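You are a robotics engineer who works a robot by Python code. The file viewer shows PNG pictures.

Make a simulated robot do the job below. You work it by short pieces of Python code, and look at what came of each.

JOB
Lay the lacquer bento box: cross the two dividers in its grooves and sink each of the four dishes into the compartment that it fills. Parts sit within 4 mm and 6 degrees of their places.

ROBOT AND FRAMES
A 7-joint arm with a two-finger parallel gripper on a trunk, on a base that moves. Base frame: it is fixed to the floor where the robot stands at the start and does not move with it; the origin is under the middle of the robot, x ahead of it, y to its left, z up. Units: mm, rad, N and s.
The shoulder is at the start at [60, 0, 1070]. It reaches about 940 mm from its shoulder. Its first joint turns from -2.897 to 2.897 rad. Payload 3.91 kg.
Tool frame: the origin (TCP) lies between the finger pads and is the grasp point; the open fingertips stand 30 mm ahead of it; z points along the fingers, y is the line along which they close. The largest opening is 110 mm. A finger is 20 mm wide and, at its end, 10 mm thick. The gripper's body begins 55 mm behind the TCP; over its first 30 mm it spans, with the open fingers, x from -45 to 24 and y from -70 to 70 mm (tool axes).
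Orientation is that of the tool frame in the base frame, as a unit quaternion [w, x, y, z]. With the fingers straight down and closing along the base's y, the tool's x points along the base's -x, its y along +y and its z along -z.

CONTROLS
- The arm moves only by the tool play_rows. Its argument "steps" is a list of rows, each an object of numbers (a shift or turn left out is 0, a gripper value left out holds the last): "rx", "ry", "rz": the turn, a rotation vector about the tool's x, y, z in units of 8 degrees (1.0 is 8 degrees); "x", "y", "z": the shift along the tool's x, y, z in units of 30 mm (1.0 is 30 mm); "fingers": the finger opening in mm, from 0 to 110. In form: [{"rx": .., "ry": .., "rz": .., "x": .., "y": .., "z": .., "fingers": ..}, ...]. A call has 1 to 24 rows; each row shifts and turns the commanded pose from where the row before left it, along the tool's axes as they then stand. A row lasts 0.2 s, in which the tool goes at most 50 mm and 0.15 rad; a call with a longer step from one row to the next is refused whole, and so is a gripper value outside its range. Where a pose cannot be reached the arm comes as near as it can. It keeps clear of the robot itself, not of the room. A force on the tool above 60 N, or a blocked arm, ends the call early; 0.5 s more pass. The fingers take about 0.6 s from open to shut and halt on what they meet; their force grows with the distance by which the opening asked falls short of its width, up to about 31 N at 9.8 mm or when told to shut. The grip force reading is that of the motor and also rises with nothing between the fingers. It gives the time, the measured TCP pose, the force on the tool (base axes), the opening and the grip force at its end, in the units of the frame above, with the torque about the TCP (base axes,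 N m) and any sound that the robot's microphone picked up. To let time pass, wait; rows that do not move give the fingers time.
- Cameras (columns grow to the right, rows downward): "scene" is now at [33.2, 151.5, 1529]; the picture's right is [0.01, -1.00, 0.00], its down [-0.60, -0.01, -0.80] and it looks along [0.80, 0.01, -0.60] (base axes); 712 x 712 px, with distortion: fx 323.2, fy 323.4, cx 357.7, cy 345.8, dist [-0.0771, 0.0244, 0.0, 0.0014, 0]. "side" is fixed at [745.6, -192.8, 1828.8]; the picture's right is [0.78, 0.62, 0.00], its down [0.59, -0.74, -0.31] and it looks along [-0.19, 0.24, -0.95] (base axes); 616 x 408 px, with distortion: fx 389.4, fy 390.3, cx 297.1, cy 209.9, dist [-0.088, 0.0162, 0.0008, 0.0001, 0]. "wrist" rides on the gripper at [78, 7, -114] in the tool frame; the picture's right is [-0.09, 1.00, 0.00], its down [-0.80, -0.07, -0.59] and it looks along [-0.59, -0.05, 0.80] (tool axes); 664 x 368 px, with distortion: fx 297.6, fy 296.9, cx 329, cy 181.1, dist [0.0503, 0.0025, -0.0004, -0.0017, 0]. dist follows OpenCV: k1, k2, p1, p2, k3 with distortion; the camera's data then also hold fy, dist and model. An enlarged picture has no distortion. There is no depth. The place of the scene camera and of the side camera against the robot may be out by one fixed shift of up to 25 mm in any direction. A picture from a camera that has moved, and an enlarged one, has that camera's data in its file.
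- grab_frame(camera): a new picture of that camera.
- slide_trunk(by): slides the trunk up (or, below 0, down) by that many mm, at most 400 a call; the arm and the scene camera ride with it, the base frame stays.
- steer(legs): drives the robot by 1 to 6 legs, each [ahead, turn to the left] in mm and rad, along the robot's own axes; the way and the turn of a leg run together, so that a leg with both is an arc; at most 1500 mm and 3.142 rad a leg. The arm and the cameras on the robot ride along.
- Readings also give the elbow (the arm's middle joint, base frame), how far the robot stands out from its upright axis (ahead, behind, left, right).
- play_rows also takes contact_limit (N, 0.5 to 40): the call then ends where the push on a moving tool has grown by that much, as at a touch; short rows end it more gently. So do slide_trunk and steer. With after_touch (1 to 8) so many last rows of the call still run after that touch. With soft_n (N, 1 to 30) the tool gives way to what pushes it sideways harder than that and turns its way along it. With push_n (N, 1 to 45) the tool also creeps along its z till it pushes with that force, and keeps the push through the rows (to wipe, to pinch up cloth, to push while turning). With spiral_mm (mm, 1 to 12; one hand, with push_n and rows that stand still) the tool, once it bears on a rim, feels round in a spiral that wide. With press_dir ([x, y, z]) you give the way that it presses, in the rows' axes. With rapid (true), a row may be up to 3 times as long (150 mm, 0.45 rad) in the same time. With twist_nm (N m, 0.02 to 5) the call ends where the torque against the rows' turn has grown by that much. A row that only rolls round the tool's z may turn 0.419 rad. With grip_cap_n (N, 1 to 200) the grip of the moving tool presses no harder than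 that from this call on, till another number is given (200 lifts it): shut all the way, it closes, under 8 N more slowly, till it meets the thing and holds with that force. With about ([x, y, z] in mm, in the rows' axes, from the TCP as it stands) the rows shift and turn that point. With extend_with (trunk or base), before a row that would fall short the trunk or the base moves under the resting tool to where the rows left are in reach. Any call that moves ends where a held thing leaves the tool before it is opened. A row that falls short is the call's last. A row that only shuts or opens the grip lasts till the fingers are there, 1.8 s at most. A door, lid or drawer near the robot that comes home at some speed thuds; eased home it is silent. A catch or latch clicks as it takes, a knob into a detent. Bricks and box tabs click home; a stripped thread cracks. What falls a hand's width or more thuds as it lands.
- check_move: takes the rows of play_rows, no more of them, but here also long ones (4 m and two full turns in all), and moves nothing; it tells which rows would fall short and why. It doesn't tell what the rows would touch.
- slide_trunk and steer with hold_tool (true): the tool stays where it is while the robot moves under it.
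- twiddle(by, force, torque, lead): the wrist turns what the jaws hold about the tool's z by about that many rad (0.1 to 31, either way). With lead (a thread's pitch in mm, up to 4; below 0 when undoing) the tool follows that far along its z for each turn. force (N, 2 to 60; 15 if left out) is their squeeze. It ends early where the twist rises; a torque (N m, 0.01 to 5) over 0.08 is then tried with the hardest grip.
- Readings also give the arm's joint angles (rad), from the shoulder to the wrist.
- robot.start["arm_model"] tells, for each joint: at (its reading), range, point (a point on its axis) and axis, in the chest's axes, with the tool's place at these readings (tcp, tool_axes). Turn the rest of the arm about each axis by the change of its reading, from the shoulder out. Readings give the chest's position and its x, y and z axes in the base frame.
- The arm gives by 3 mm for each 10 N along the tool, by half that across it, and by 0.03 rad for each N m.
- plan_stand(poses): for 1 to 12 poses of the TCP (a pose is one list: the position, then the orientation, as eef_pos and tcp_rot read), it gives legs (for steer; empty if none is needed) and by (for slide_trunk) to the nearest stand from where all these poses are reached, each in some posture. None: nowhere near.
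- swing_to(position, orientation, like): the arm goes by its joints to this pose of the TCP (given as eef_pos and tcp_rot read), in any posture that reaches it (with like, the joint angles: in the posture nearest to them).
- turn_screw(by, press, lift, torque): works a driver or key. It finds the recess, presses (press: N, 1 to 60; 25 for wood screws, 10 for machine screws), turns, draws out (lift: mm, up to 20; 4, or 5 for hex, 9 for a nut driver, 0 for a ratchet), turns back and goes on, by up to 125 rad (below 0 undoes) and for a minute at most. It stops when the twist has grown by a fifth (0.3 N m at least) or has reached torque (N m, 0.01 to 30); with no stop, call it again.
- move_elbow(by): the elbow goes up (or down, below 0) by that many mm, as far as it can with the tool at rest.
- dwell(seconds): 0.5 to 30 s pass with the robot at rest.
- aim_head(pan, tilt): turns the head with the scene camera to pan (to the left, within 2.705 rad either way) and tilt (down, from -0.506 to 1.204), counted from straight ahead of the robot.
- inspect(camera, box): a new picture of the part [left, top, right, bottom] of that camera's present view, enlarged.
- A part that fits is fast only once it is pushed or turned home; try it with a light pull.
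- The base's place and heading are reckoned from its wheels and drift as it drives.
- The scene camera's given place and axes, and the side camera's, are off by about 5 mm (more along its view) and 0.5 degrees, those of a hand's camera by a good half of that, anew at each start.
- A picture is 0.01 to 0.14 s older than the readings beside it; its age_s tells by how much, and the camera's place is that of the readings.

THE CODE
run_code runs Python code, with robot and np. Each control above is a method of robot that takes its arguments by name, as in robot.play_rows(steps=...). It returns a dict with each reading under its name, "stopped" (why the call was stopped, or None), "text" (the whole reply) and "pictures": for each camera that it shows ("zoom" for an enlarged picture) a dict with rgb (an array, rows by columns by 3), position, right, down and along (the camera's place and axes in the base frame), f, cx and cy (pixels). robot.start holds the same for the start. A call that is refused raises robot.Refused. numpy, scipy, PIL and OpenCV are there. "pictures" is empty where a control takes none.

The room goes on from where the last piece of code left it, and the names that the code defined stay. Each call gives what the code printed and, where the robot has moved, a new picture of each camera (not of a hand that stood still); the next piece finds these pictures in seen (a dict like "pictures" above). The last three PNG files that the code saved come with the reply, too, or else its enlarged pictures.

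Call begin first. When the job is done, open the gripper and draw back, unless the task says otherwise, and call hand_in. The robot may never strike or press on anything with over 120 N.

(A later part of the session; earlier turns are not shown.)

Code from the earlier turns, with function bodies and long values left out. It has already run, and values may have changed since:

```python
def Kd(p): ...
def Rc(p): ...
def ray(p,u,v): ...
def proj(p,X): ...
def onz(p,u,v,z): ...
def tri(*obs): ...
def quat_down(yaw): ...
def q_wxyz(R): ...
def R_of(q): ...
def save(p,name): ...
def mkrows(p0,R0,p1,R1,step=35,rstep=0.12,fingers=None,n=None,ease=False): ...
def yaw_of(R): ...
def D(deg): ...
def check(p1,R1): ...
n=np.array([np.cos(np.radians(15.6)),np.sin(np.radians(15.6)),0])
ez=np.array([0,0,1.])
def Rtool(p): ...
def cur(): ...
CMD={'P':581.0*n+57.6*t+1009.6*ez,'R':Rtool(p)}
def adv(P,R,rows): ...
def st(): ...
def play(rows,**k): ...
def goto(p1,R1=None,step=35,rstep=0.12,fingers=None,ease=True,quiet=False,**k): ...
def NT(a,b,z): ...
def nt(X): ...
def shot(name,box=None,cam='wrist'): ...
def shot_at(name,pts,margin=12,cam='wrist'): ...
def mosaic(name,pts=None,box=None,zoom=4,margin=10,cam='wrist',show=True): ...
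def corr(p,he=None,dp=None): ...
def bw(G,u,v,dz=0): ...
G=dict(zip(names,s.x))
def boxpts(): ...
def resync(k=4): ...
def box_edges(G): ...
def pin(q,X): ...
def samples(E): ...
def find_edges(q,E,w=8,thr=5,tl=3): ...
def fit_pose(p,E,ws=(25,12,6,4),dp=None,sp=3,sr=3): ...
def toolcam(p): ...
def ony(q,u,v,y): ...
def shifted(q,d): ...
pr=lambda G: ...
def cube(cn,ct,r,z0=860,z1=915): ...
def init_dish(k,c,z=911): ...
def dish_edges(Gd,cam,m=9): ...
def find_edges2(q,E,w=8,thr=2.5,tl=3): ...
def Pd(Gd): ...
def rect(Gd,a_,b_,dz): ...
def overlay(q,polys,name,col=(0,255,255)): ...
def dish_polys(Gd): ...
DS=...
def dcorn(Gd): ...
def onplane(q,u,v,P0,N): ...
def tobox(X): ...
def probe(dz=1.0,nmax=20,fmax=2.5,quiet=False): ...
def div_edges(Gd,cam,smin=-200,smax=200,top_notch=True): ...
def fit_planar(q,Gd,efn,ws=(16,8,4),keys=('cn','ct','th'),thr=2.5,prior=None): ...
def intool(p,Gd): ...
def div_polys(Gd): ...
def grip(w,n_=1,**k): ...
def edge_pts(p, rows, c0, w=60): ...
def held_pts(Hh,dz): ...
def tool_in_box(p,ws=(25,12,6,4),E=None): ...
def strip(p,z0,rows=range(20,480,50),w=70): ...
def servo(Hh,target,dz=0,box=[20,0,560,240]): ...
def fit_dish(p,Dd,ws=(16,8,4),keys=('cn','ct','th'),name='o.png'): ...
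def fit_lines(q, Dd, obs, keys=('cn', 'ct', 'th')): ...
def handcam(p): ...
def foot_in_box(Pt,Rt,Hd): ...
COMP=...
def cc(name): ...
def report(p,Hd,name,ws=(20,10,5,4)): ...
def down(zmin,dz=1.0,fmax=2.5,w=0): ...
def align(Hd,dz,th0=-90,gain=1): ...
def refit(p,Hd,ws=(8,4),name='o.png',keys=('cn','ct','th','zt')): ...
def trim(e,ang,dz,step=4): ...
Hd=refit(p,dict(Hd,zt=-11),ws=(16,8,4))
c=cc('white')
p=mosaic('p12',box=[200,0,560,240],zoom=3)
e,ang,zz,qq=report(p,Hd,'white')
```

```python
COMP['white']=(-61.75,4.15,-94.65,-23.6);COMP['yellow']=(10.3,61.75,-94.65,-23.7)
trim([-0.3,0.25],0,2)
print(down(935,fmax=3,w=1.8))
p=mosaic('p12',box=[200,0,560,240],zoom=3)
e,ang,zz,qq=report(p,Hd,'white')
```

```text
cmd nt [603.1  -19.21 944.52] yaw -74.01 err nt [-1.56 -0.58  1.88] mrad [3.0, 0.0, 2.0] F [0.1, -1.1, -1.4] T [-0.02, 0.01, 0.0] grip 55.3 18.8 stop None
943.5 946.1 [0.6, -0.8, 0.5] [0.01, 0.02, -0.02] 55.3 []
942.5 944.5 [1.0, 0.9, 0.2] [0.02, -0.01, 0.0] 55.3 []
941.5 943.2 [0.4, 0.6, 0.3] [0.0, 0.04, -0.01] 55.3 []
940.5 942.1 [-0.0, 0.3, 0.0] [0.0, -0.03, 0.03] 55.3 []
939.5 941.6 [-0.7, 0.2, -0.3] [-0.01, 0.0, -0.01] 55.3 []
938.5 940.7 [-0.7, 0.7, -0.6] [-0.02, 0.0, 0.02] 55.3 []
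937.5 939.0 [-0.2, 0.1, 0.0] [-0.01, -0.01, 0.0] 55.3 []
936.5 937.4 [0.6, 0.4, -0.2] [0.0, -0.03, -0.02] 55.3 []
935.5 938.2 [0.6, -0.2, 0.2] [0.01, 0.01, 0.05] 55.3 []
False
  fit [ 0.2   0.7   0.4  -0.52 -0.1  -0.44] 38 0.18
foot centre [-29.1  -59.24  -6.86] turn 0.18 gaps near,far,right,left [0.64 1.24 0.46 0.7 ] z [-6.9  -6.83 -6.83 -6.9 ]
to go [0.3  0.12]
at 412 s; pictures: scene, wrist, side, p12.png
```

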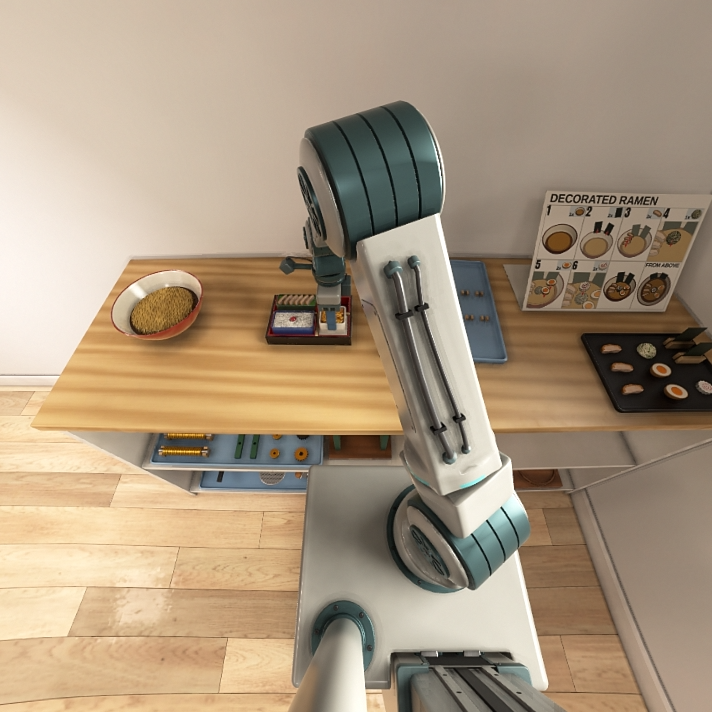

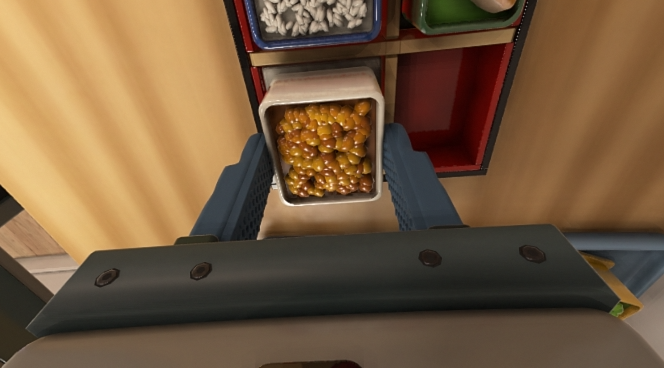

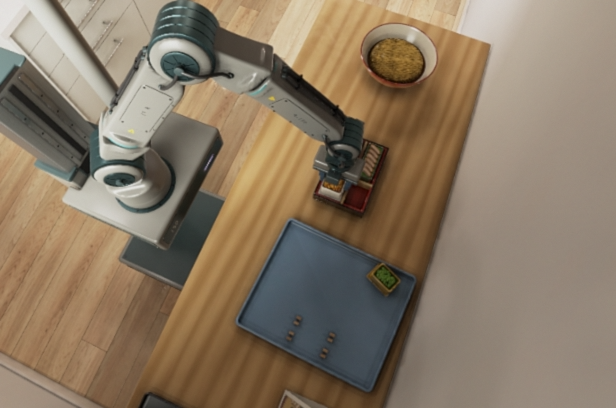

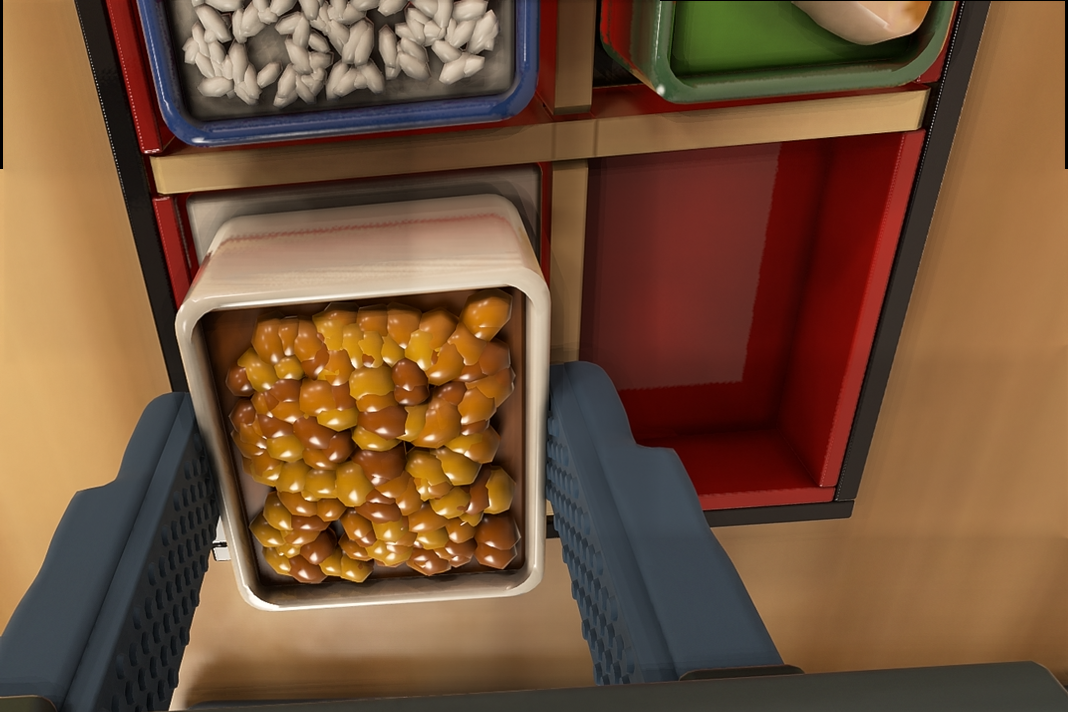

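```python
print(down(920,dz=2,fmax=4,w=1.8) or down(912,dz=1,fmax=3.2,w=1.8))
p=mosaic('p12',box=[180,0,580,240],zoom=3)
e,ang,zz,qq=report(p,Hd,'white')
```

```text
933.5 935.7 [0.6, 0.2, 0.1] [-0.01, 0.0, 0.0] 55.3 []
931.5 933.6 [-0.4, -0.5, 0.4] [-0.01, 0.0, 0.02] 55.3 []
929.5 930.7 [0.2, -0.7, -0.1] [0.0, 0.01, 0.04] 55.3 []
927.5 929.0 [-0.1, 0.0, 0.0] [0.03, -0.01, 0.02] 55.3 []
925.5 926.8 [-0.8, -0.1, 0.1] [0.02, 0.01, 0.02] 55.3 []
923.5 926.9 [0.0, 0.0, 0.4] [0.03, -0.02, 0.0] 55.3 []
921.5 924.2 [0.4, -0.2, -0.8] [0.0, 0.01, -0.02] 55.3 []
920.5 923.1 [-0.0, 0.2, -0.3] [-0.01, -0.01, 0.03] 55.3 []
919.5 921.7 [-0.2, -0.5, 0.0] [0.02, -0.03, -0.01] 55.3 []
918.5 921.1 [-0.6, -0.9, -0.1] [0.03, 0.01, -0.01] 55.3 []
917.5 920.6 [0.6, -0.8, -0.1] [0.01, 0.0, -0.01] 55.3 []
916.5 919.0 [-0.1, -0.3, 1.3] [-0.06, 0.02, -0.02] 55.3 []
915.5 919.0 [0.4, 0.7, 4.8] [-0.09, 0.12, 0.07] 55.3 []
True
  fit [-1.7   0.38  0.14 -0.15 -0.46 -1.38] 42 0.15
foot centre [-29.39 -59.47 -24.91] turn 0.21 gaps near,far,right,left [0.33 1.51 0.21 0.9 ] z [-24.95 -24.97 -24.87 -24.85]
to go [0.59 0.35]
at 427 s; pictures: scene, wrist, side, p12.png
```

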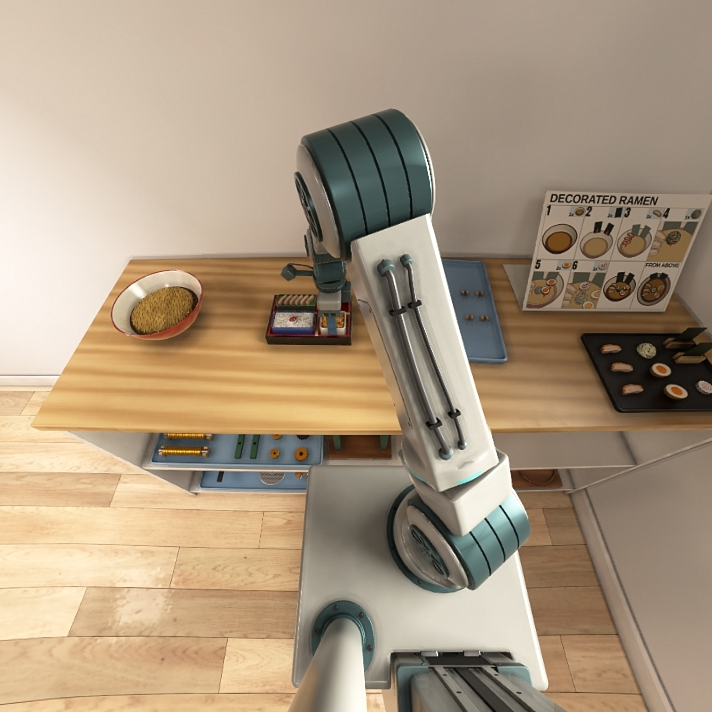

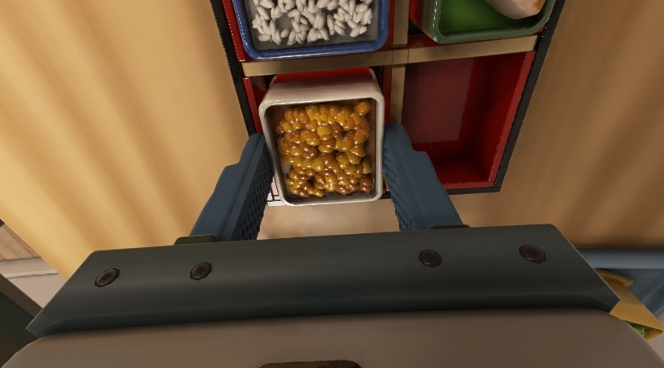

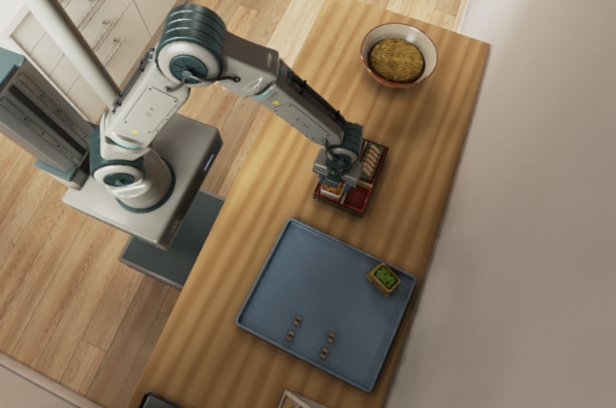

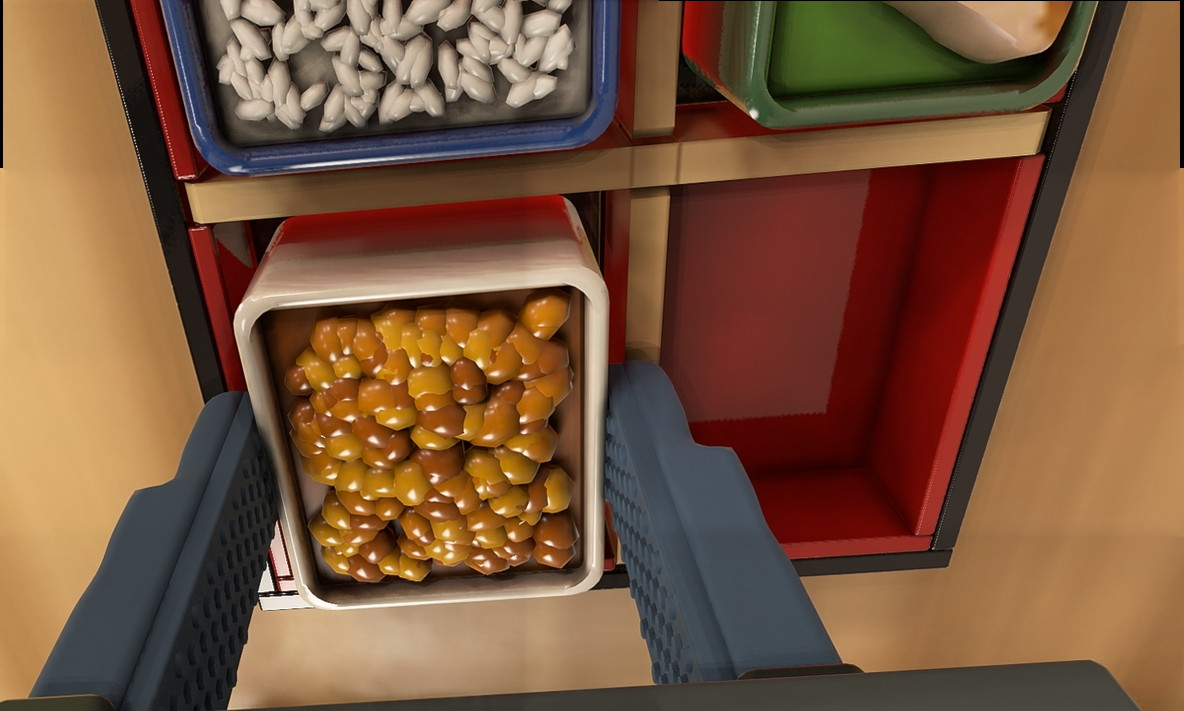

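```python
goto(CMD['P']+1.0*ez,ease=False)
grip(68)
goto(CMD['P']+25*ez,step=5)
goto(CMD['P']+60*ez,step=15,quiet=True)
Dd=dict(DS['yellow'],BL=30.7,BW=20.6,FL=34.85,FW=24.9,H=42)
goto(bw(Dd,-15,0,85),D(15.6+Dd['th']),fingers=62,step=25,quiet=True)
goto(bw(Dd,0,0,36),step=10)
p=mosaic('k9',box=[230,10,430,220],zoom=4)
```

```text
cmd nt [603.1  -19.21 916.52] yaw -74.01 err nt [-1.23 -0.15  2.48] mrad [1.0, 2.0, 2.0] F [0.1, 0.9, 0.6] T [-0.02, 0.04, -0.03] grip 55.3 19.2 stop None
cmd nt [603.1  -19.21 916.52] yaw -74.01 err nt [-1.31 -1.17  2.28] mrad [-0.0, 3.0, -5.0] F [0.7, 0.0, 0.6] T [-0.03, 0.03, 0.01] grip 68.3 0.0 stop None
cmd nt [603.1  -19.21 941.52] yaw -74.01 err nt [-0.88  0.37  3.18] mrad [-0.0, 3.0, -5.0] F [0.0, -0.4, 0.2] T [0.0, 0.03, 0.01] grip 68.3 0.0 stop None
cmd nt [ 806.1  -195.72  943.84] yaw -7.95 err nt [-2.43 -0.74  2.36] mrad [0.0, 2.0, -5.0] F [-0.2, -0.1, -0.4] T [0.01, 0.05, -0.03] grip 62.3 0.1 stop None
at 438 s; pictures: scene, wrist, side, k9.png
```

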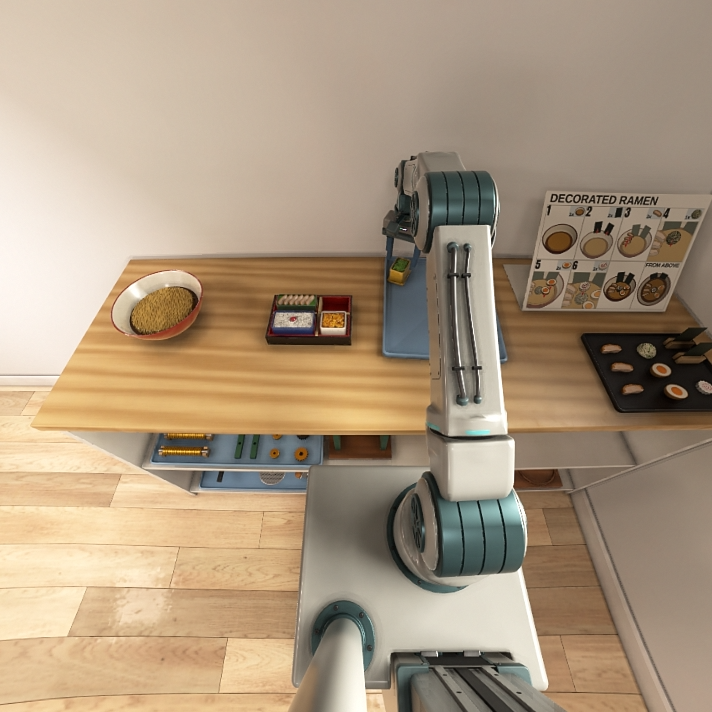

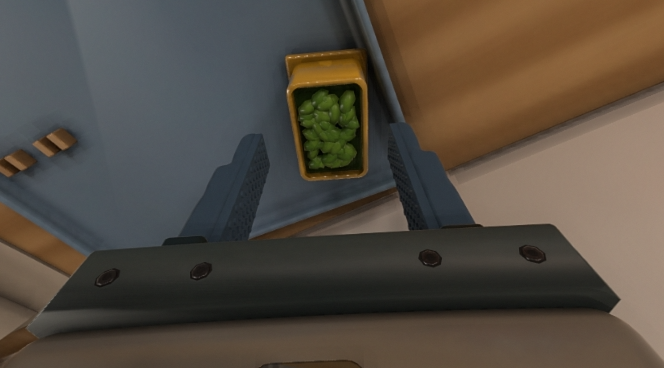

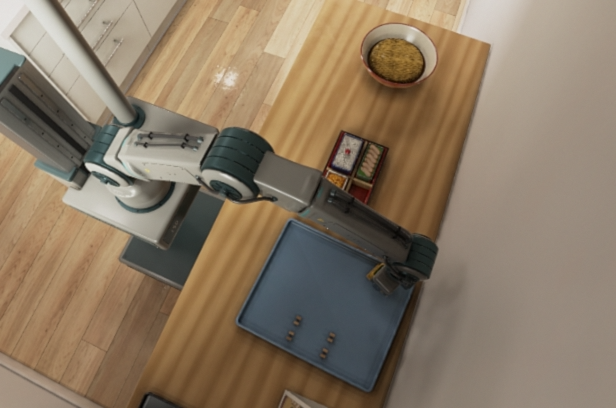

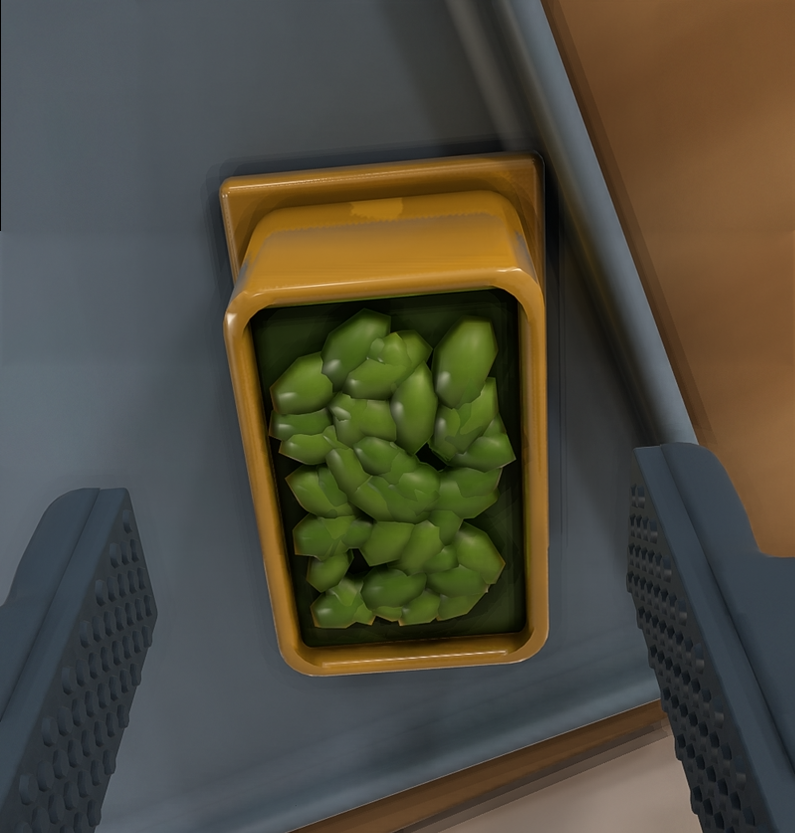

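```python
Hd=dict(Dd,cn=0,ct=0,zt=-38,th=0)
Hd=fit_lines(handcam(p),Hd,[('f','-L',240,176),('f','-L',525,151),('t','+L',320,677),('t','+L',510,664),('t','-W',226,345),('t','-W',277,640),('t','+W',546,320),('t','+W',549,625),('F','-W',225,235),('F','+W',544,210)],keys=('cn','ct','th','zt'))
align(Hd,-Hd['zt']-12.3,th0=0)
p=mosaic('k10',box=[230,10,430,220],zoom=4,show=False)
Hd=refit(p,dict(Hd,cn=0,ct=0.45,th=0.2,zt=-11.5),ws=(24,12,5,4))
```

```text
{'cn': 1.97, 'ct': 2.4, 'zt': -36.64, 'th': 0.19, 'BL': 30.7, 'BW': 20.6, 'FL': 34.85, 'FW': 24.9, 'H': 42.0}
[ 0.1  1.1 -0.9 -0.8  1.1  1.3 -2.3 -1.7 -0.2  2.1]
cmd nt [ 808.69 -194.72  919.5 ] yaw -7.96 err nt [-2.65 -0.33  2.6 ] mrad [0.0, 2.0, -5.0] F [-0.6, -0.5, -0.1] T [0.01, 0.0, -0.05] grip 62.3 0.2 stop None
{'cn': 0.22, 'ct': 1.31, 'zt': -13.71, 'th': 0.18, 'BL': 30.7, 'BW': 20.6, 'FL': 34.85, 'FW': 24.9, 'H': 42.0}
36 0.45878729927327255
at 440 s; pictures: scene, wrist, side, o.png
```

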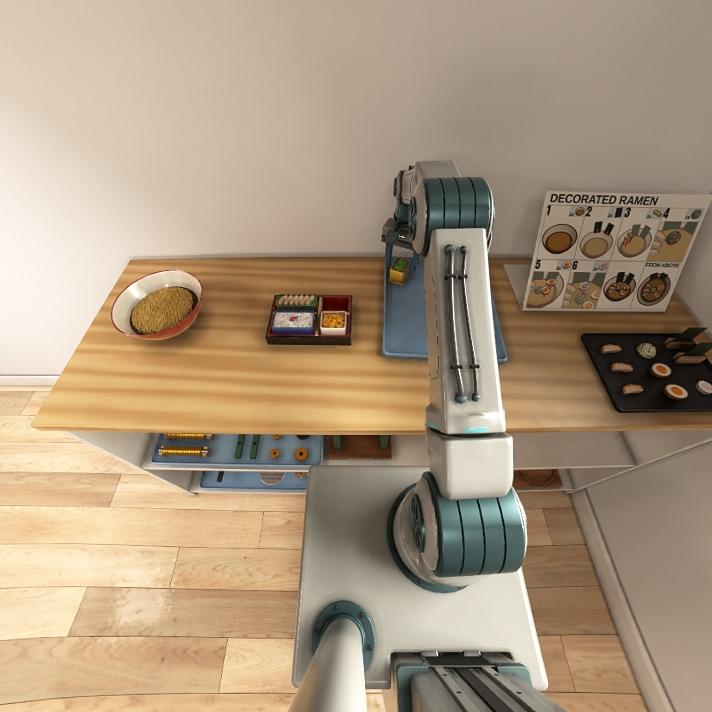

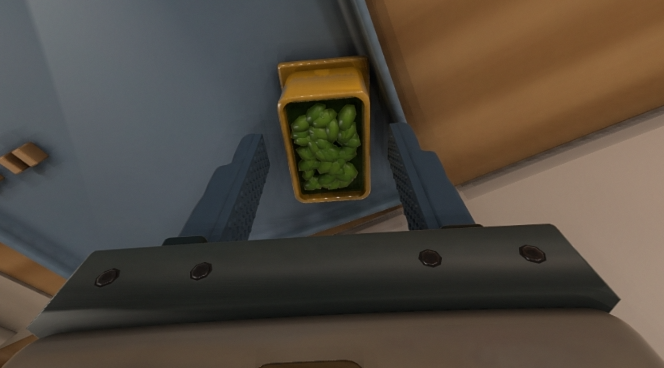

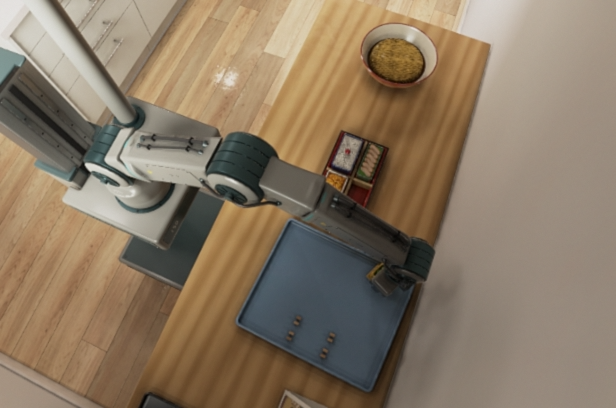

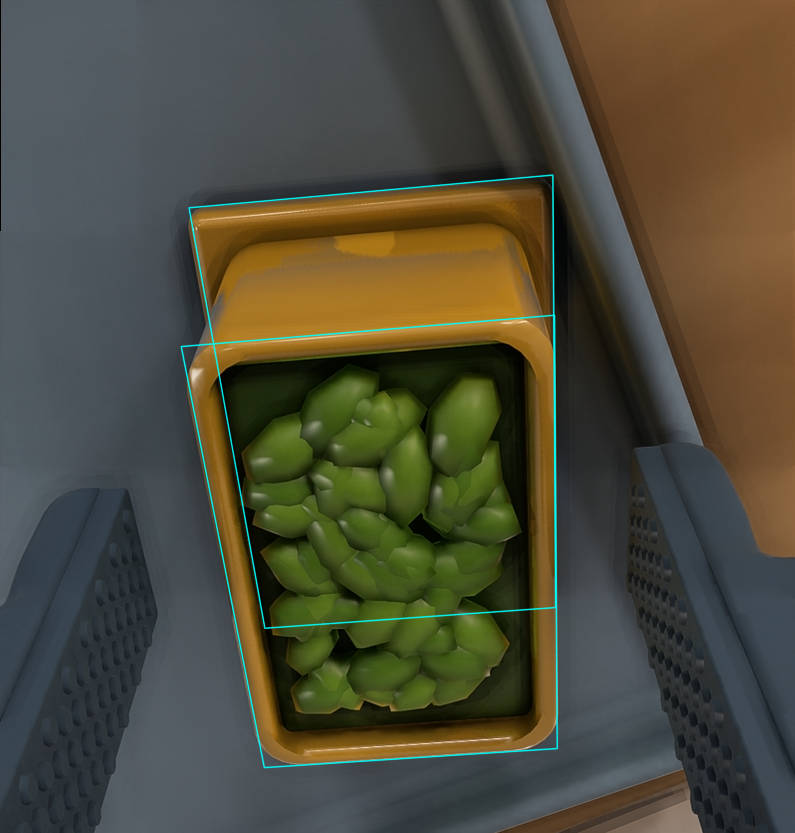

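```python
goto(CMD['P']+CMD['R'].apply([0,0.6,0])-2*ez,ease=False)
grip(46);grip(30,grip_cap_n=20)
goto(CMD['P']+12*ez,step=3)
print(robot.dwell(seconds=1)['force'])
goto(CMD['P']+65*ez-15*n,step=10)
p=mosaic('h6',box=[230,30,430,220],zoom=5,show=False)
Hd=refit(p,dict(Hd,ct=0.45,zt=-11.7),ws=(16,8,4))
```

```text
cmd nt [ 808.93 -194.17  917.5 ] yaw -7.96 err nt [-3.28 -1.91  2.2 ] mrad [0.0, 2.0, -5.0] F [0.1, 0.0, -0.3] T [0.0, -0.01, 0.0] grip 62.3 0.1 stop None
cmd nt [ 808.93 -194.17  917.5 ] yaw -7.96 err nt [-3.1  -1.65  1.9 ] mrad [0.0, 2.0, -5.0] F [-0.8, 0.2, 0.1] T [0.04, 0.01, -0.01] grip 46.0 0.1 stop None
cmd nt [ 808.93 -194.17  917.5 ] yaw -7.96 err nt [-2.98 -1.58  1.9 ] mrad [-2.0, 2.0, -5.0] F [0.7, 0.3, 0.2] T [-0.05, -0.02, -0.03] grip 41.2 18.1 stop None
cmd nt [ 808.93 -194.17  929.5 ] yaw -7.96 err nt [-3.23 -0.26  1.4 ] mrad [0.0, 2.0, -5.0] F [0.8, -0.1, -2.2] T [0.01, 0.04, 0.01] grip 41.2 18.8 stop None
[-0.2, -0.3, -1.2]
cmd nt [ 793.93 -194.17  994.5 ] yaw -7.96 err nt [-1.58  0.66  1.1 ] mrad [0.0, 2.0, -5.0] F [-0.3, -0.4, -1.6] T [0.0, 0.01, 0.02] grip 41.2 18.0 stop None
{'cn': 0.07, 'ct': 0.41, 'zt': -11.17, 'th': 0.2, 'BL': 30.7, 'BW': 20.6, 'FL': 34.85, 'FW': 24.9, 'H': 42.0}
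35 0.5338684252576934
at 449 s; pictures: scene, wrist, side, o.png
```

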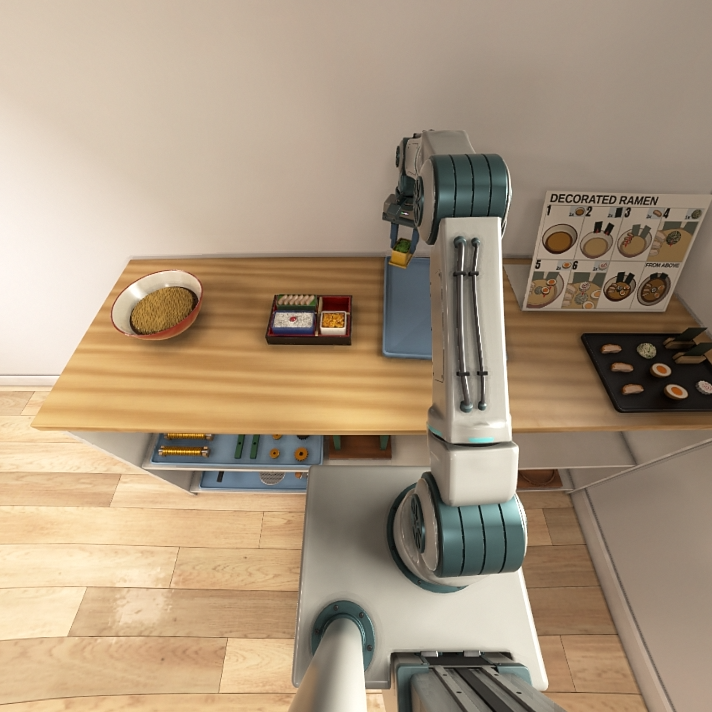

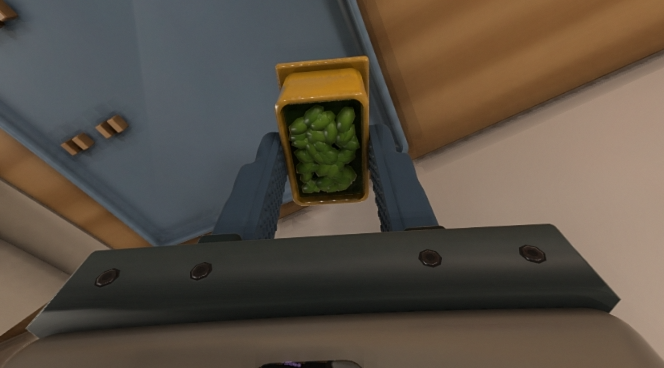

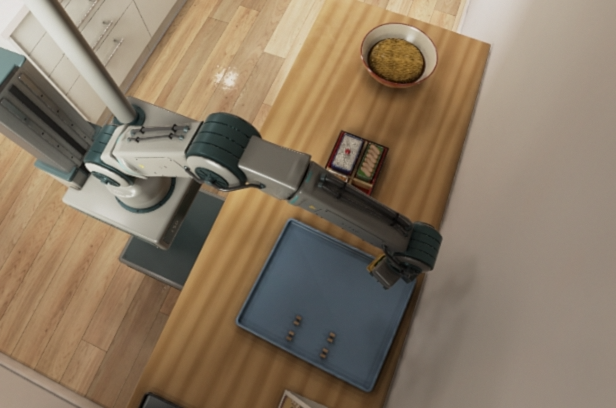

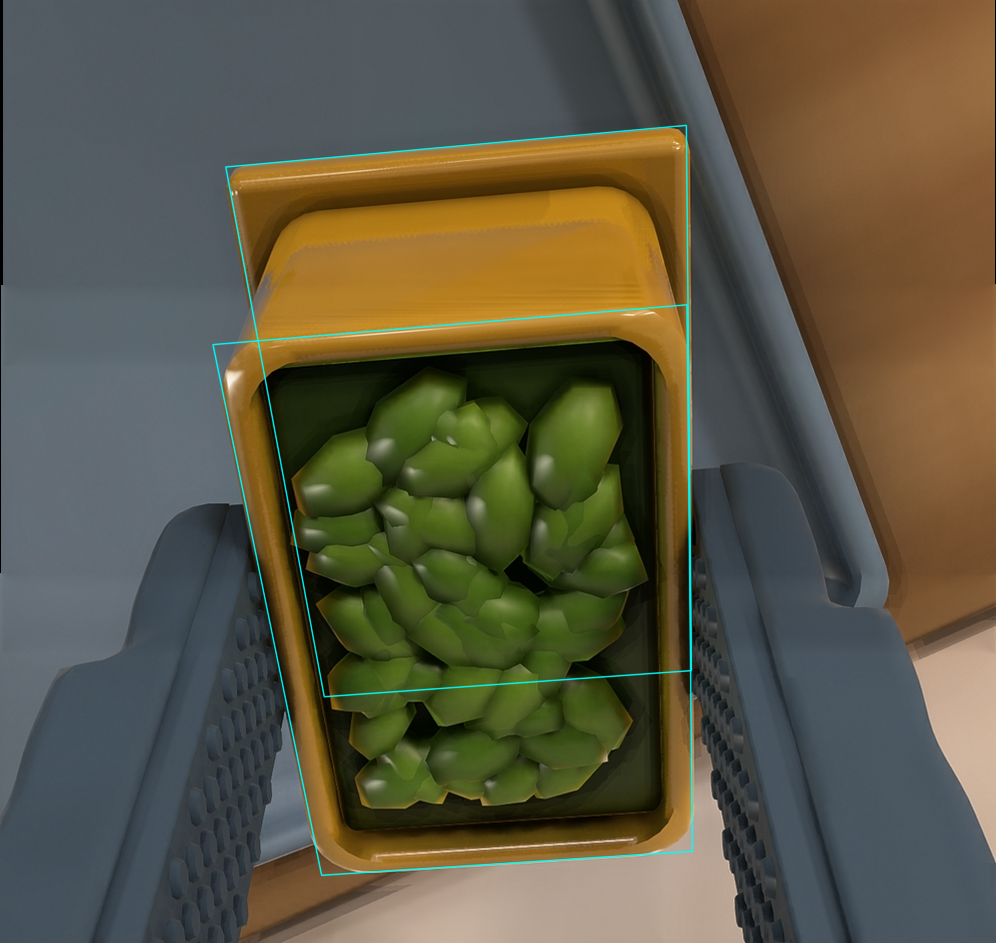

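```python
c=cc('yellow')
goto(NT(740,-150,1000),step=15,quiet=True)
goto(bw(G,*c,110),D(-73.9),step=20,rstep=0.06,quiet=True)
goto(bw(G,*c,76),step=8)
p=mosaic('p13',box=[80,0,440,240],zoom=3,show=False)
e,ang,zz,qq=report(p,Hd,'yellow')
assert np.abs(e).max()<5
trim(e*0.85,ang*.5,zz-4)
p=mosaic('p14',box=[80,0,440,240],zoom=3)
e,ang,zz,qq=report(p,Hd,'yellow')
```

```text
cmd nt [666.61 -18.07 966.02] yaw -73.90 err nt [ 0.49 -0.41  2.08] mrad [-3.0, 2.0, -7.0] F [1.0, 0.3, 0.1] T [-0.01, -0.04, 0.0] grip 41.2 19.0 stop None
  fit [-1.01 -0.29 -0.54 -0.53  0.03 -1.08] 26 0.19
foot centre [ 33.94 -59.18  24.05] turn -0.06 gaps near,far,right,left [-1.3   2.88  0.59  0.61] z [24.01 23.87 24.09 24.23]
to go [2.09 0.01]
cmd nt [668.39 -18.05 945.97] yaw -73.87 err nt [-1.53  0.16  2.33] mrad [-3.0, 2.0, -8.0] F [-0.3, 0.3, -1.9] T [0.0, 0.04, 0.0] grip 41.2 18.0 stop None
  fit [-1.92  0.88  0.43 -0.36 -0.19 -1.14] 29 0.25
foot centre [ 36.57 -59.38   4.05] turn -0.10 gaps near,far,right,left [1.31 0.22 0.37 0.79] z [4.12 3.85 3.99 4.26]
to go [-0.54  0.21]
at 460 s; pictures: scene, wrist, side, p14.png
```

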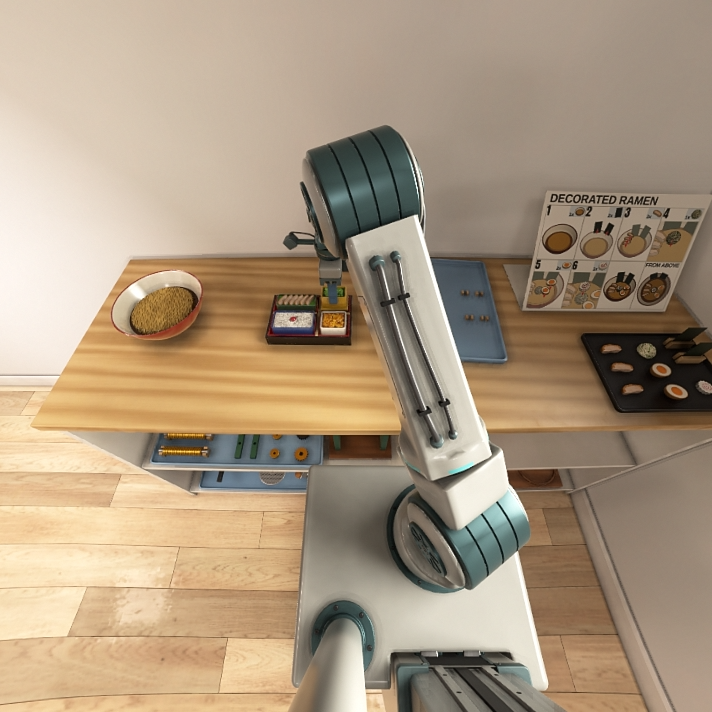

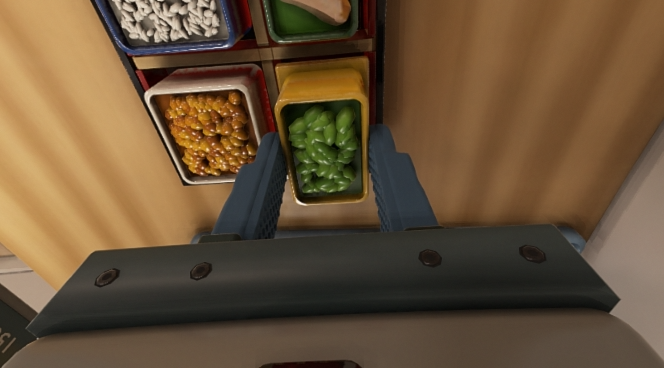

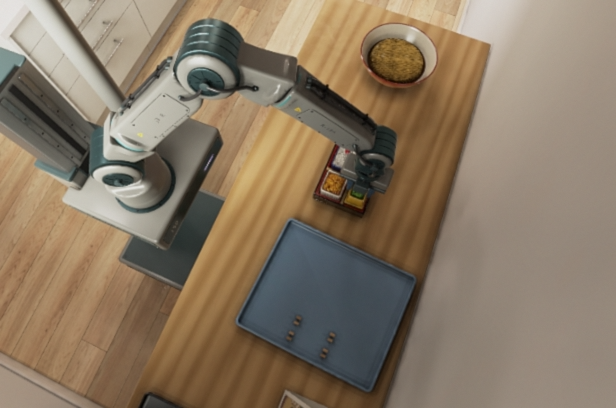

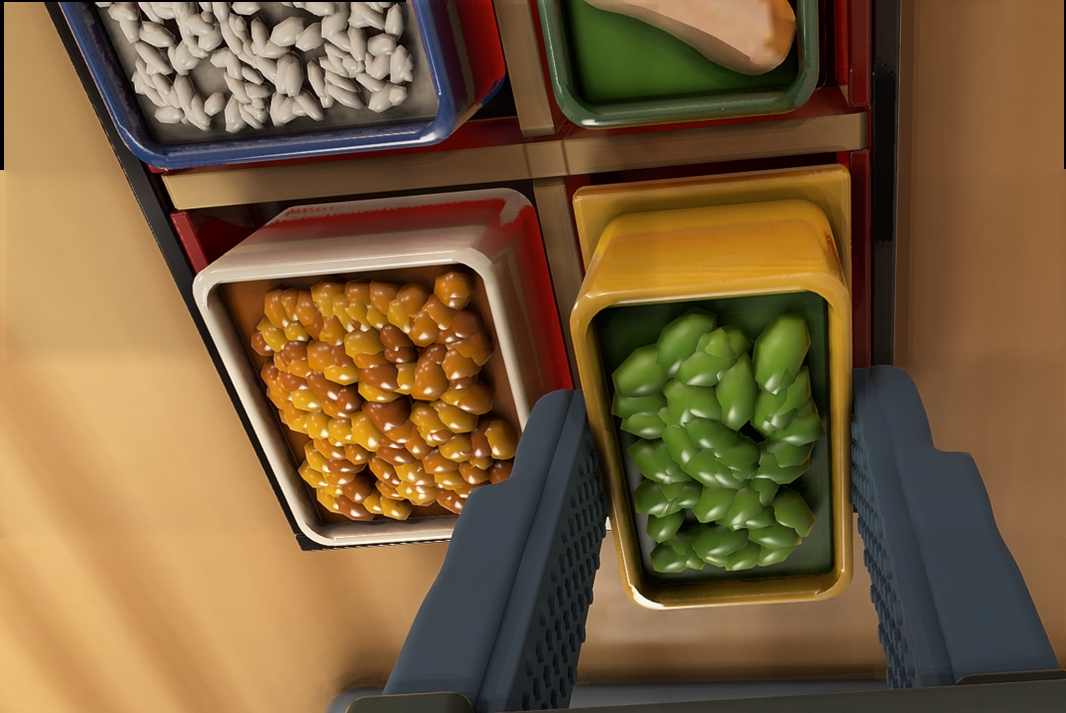

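```python
for uv in [(564,180),(582,275),(600,173),(840,151),(200,208)]: print(uv,tobox(onz(qq,*uv,G['zt']-1)))
trim([-0.45,0.2],0,2)
print(down(935,fmax=3,w=1.3))
p=mosaic('p14',box=[80,0,440,240],zoom=3)
e,ang,zz,qq=report(p,Hd,'yellow')
```

```text
(564, 180) [  9.5  -24.37  -1.  ]
(582, 275) [  9.44 -42.43  -1.  ]
(600, 173) [ 16.37 -23.73  -1.  ]
(840, 151) [ 60.52 -23.74  -1.  ]
(200, 208) [-60.1 -23.4  -1. ]
cmd nt [667.94 -17.85 943.97] yaw -73.87 err nt [ 0.69 -0.02  1.43] mrad [-3.0, 2.0, -8.0] F [-0.3, -1.2, -1.4] T [-0.02, -0.03, 0.0] grip 41.2 18.2 stop None
943.0 945.4 [0.1, 0.1, 0.8] [-0.01, -0.01, 0.01] 41.2 []
942.0 943.6 [0.1, 0.6, 0.2] [-0.02, 0.02, -0.02] 41.2 []
941.0 942.1 [0.9, 0.5, 0.0] [0.0, 0.01, -0.02] 41.2 []
940.0 942.5 [0.0, -0.7, -0.8] [0.0, 0.02, 0.01] 41.2 []
939.0 940.9 [-0.2, 0.3, 0.6] [0.01, 0.01, 0.01] 41.2 []
938.0 939.5 [-0.9, 0.5, 0.8] [0.01, 0.0, -0.03] 41.2 []
937.0 939.5 [-0.1, -0.2, 0.0] [0.02, 0.01, -0.04] 41.2 []
936.0 939.4 [-0.4, -0.1, -0.7] [-0.03, -0.01, -0.04] 41.2 []
False
  fit [ 0.2   0.19 -0.12 -0.31 -0.1  -3.71] 25 0.27
foot centre [ 36.66 -58.42  -6.31] turn -0.11 gaps near,far,right,left [ 1.39  0.13  1.33 -0.17] z [-6.36 -6.43 -6.27 -6.2 ]
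to go [-0.63 -0.75]
at 469 s; pictures: scene, wrist, side, p14.png
```

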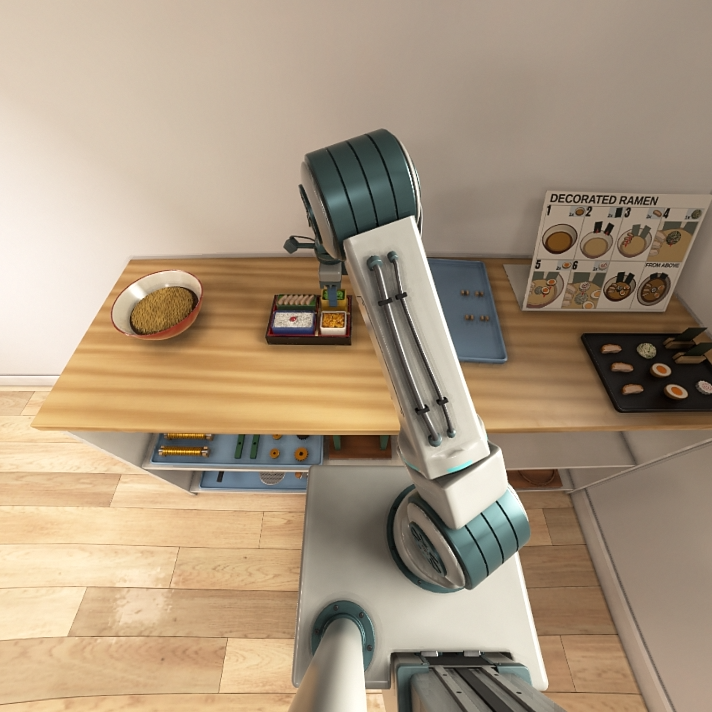

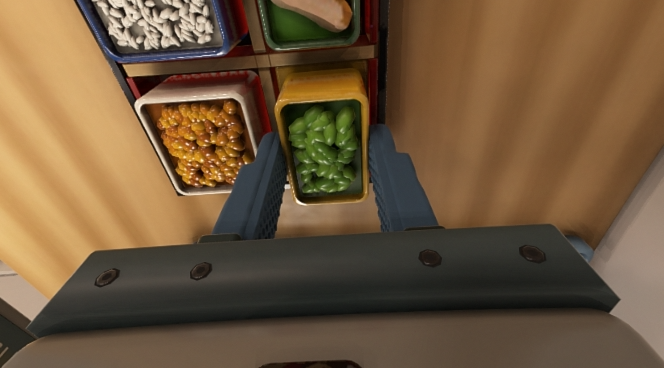

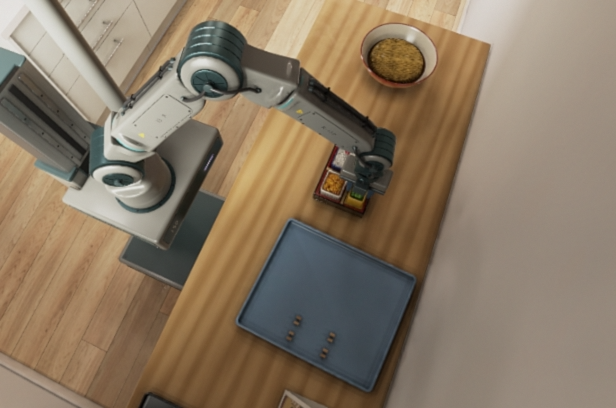

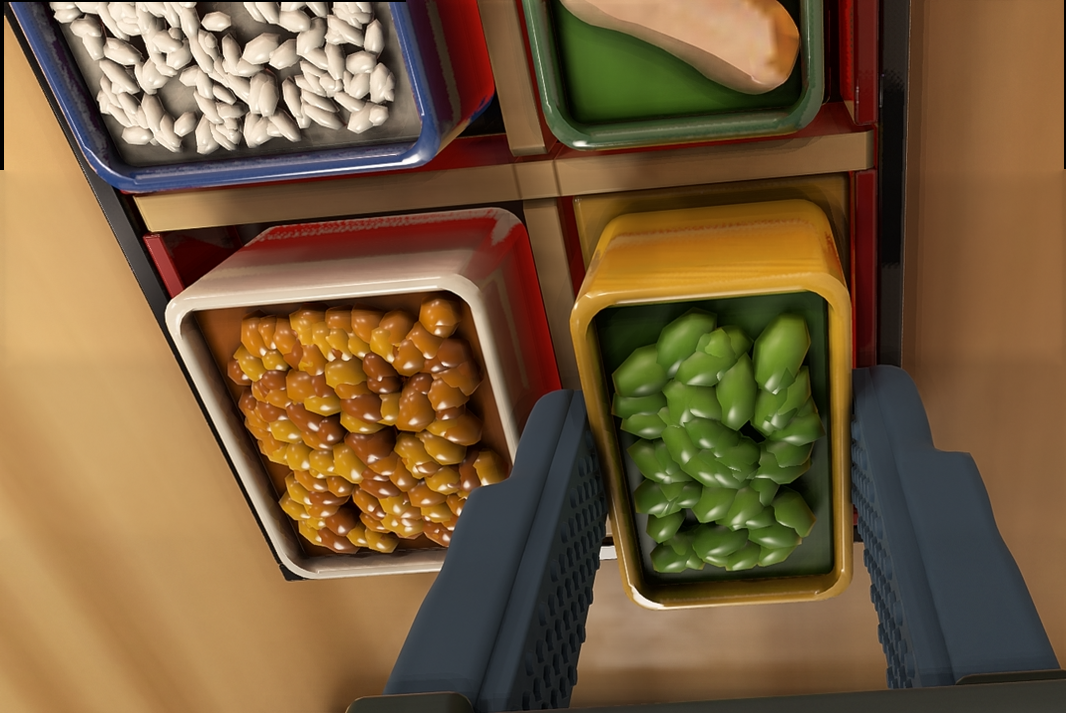

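```python
trim([-0.5,-0.4],0,1)
print(down(920,dz=2,fmax=4,w=1.3) or down(912,dz=1,fmax=3,w=1.3))
p=mosaic('p14',box=[60,0,440,240],zoom=3)
e,ang,zz,qq=report(p,Hd,'yellow')
```

```text
cmd nt [667.44 -18.25 934.97] yaw -73.87 err nt [0.03 0.71 1.73] mrad [-3.0, 2.0, -8.0] F [0.4, 0.2, -1.2] T [-0.02, 0.0, 0.0] grip 41.2 17.8 stop None
933.0 934.9 [0.2, 0.3, -1.2] [0.0, -0.01, -0.03] 41.2 []
931.0 932.9 [-0.9, 0.0, 0.4] [0.04, -0.05, -0.01] 41.2 []
929.0 932.2 [-0.4, 1.2, 0.3] [-0.03, 0.0, 0.02] 41.2 []
927.0 929.4 [0.2, -0.3, 0.2] [0.0, 0.01, -0.02] 41.2 []
925.0 927.2 [0.1, -0.1, 0.0] [0.03, -0.02, -0.02] 41.2 []
923.0 926.5 [0.7, 0.4, -0.2] [-0.03, 0.0, 0.0] 41.2 []
921.0 923.0 [-0.2, -0.4, 0.1] [0.02, 0.05, 0.02] 41.2 []
920.0 922.1 [0.4, 0.7, -0.2] [-0.03, -0.02, 0.01] 41.2 []
919.0 923.4 [0.3, -0.6, 0.4] [-0.01, 0.01, -0.01] 41.2 []
918.0 919.7 [-0.1, 0.3, -0.7] [0.02, -0.03, -0.02] 41.2 []
917.0 919.7 [0.2, -0.8, 0.9] [0.03, 0.02, 0.0] 41.2 []
916.0 919.6 [-0.2, -0.6, 4.6] [0.07, -0.01, 0.02] 41.2 []
True
  fit [ 0.1   0.45  2.1  -0.26 -0.16 -0.8 ] 26 0.59
foot centre [ 35.11 -59.47 -23.27] turn -0.00 gaps near,far,right,left [-0.09  1.74  0.33  0.92] z [-23.36 -23.28 -23.18 -23.26]
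to go [0.91 0.3 ]
at 483 s; pictures: scene, wrist, side, p14.png
```

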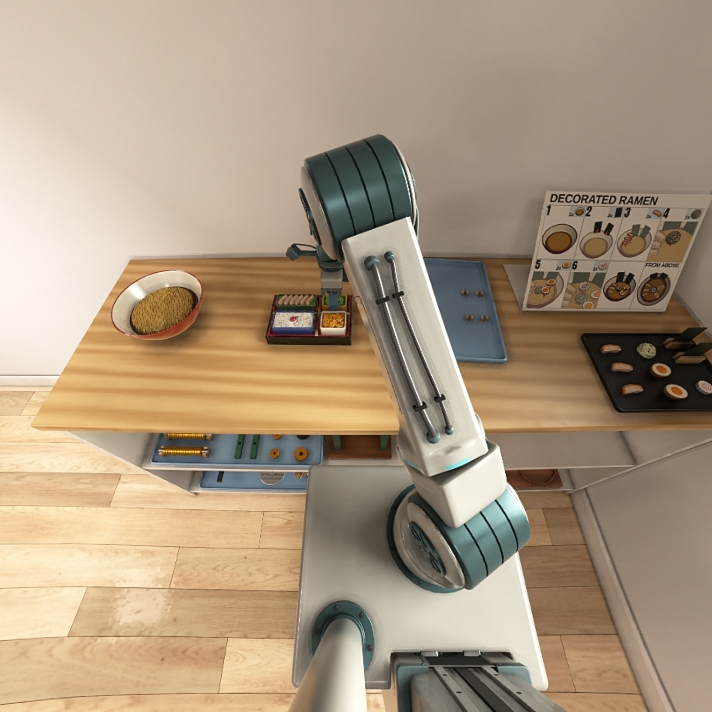

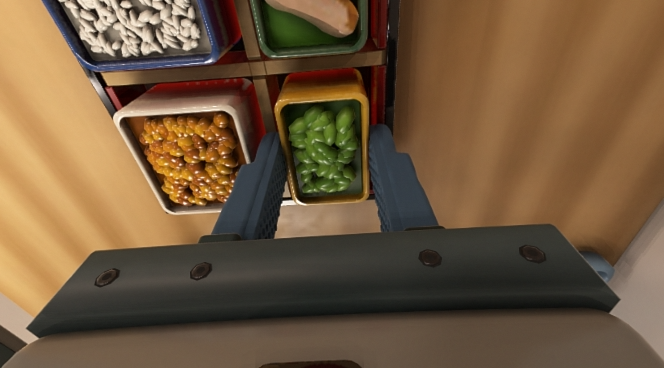

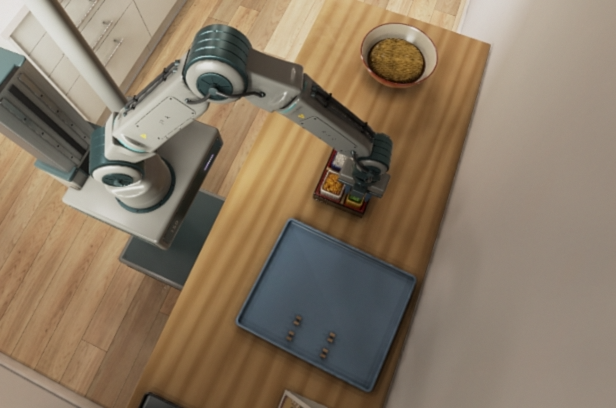

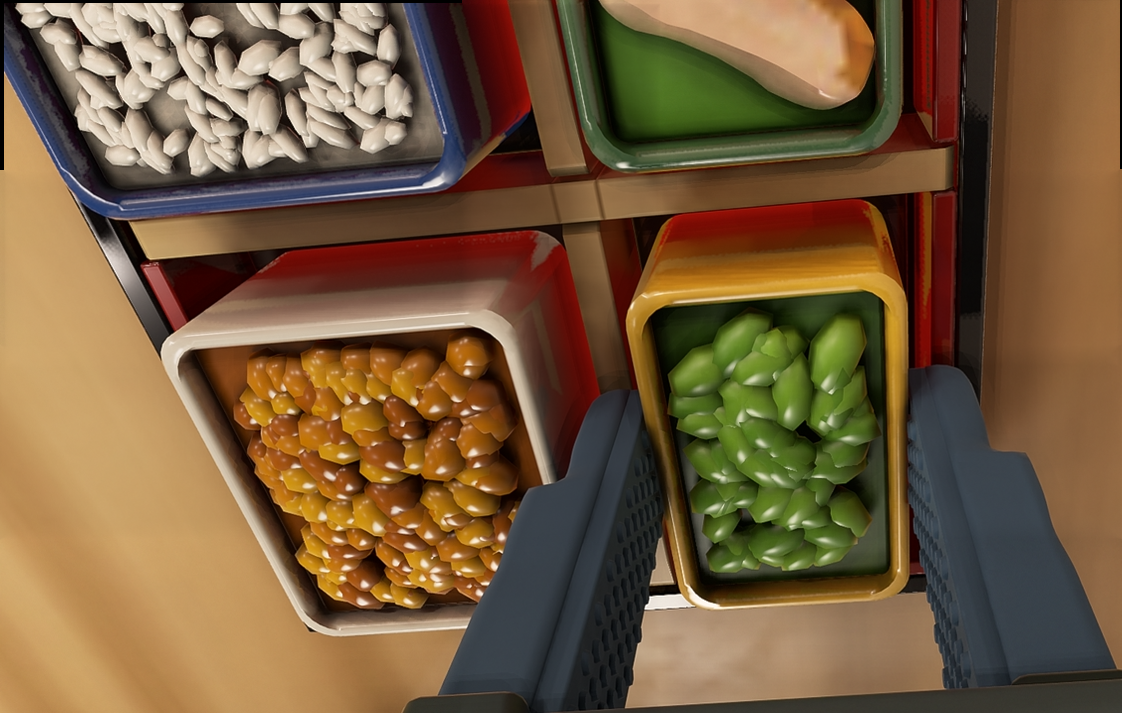

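```python
goto(CMD['P']+1.0*ez,ease=False)
grip(47)
goto(CMD['P']+22*ez,step=4)
goto(CMD['P']+70*ez,step=15,quiet=True)
goto(bw(G,-40,0,160),D(16),fingers=110,quiet=True)
p=mosaic('f1',np.r_[boxpts(),boxpts()+20*ez],zoom=4)
Pt,Rt,q1=tool_in_box(p)
goto(bw(G,0,-70,170),D(106),quiet=True)
p=mosaic('f2',np.r_[boxpts(),boxpts()+20*ez],zoom=4)
Pt,Rt,q2=tool_in_box(p)
```

```text
cmd nt [667.44 -18.25 916.97] yaw -73.87 err nt [-0.54  0.14  2.83] mrad [-2.0, 1.0, -5.0] F [-0.3, 0.0, 0.2] T [0.09, -0.03, -0.03] grip 41.2 18.7 stop None
cmd nt [667.44 -18.25 916.97] yaw -73.87 err nt [-0.49  0.34  2.73] mrad [-2.0, 1.0, -5.0] F [-0.5, -0.5, 0.1] T [-0.01, 0.01, 0.0] grip 47.0 0.1 stop None
cmd nt [667.44 -18.25 938.97] yaw -73.87 err nt [-0.25 -0.66  2.23] mrad [-2.0, 1.0, -5.0] F [-0.5, 0.5, 0.6] T [-0.01, 0.01, 0.01] grip 47.0 0.1 stop None
  fit [-0.3  -0.05 -0.3  -0.39  0.07 -3.53] 101 0.15
  fit [-0.89  0.4   0.09 -1.24  0.13 -4.93] 105 0.29
at 496 s; pictures: scene, wrist, side, f1.png, f2.png
```

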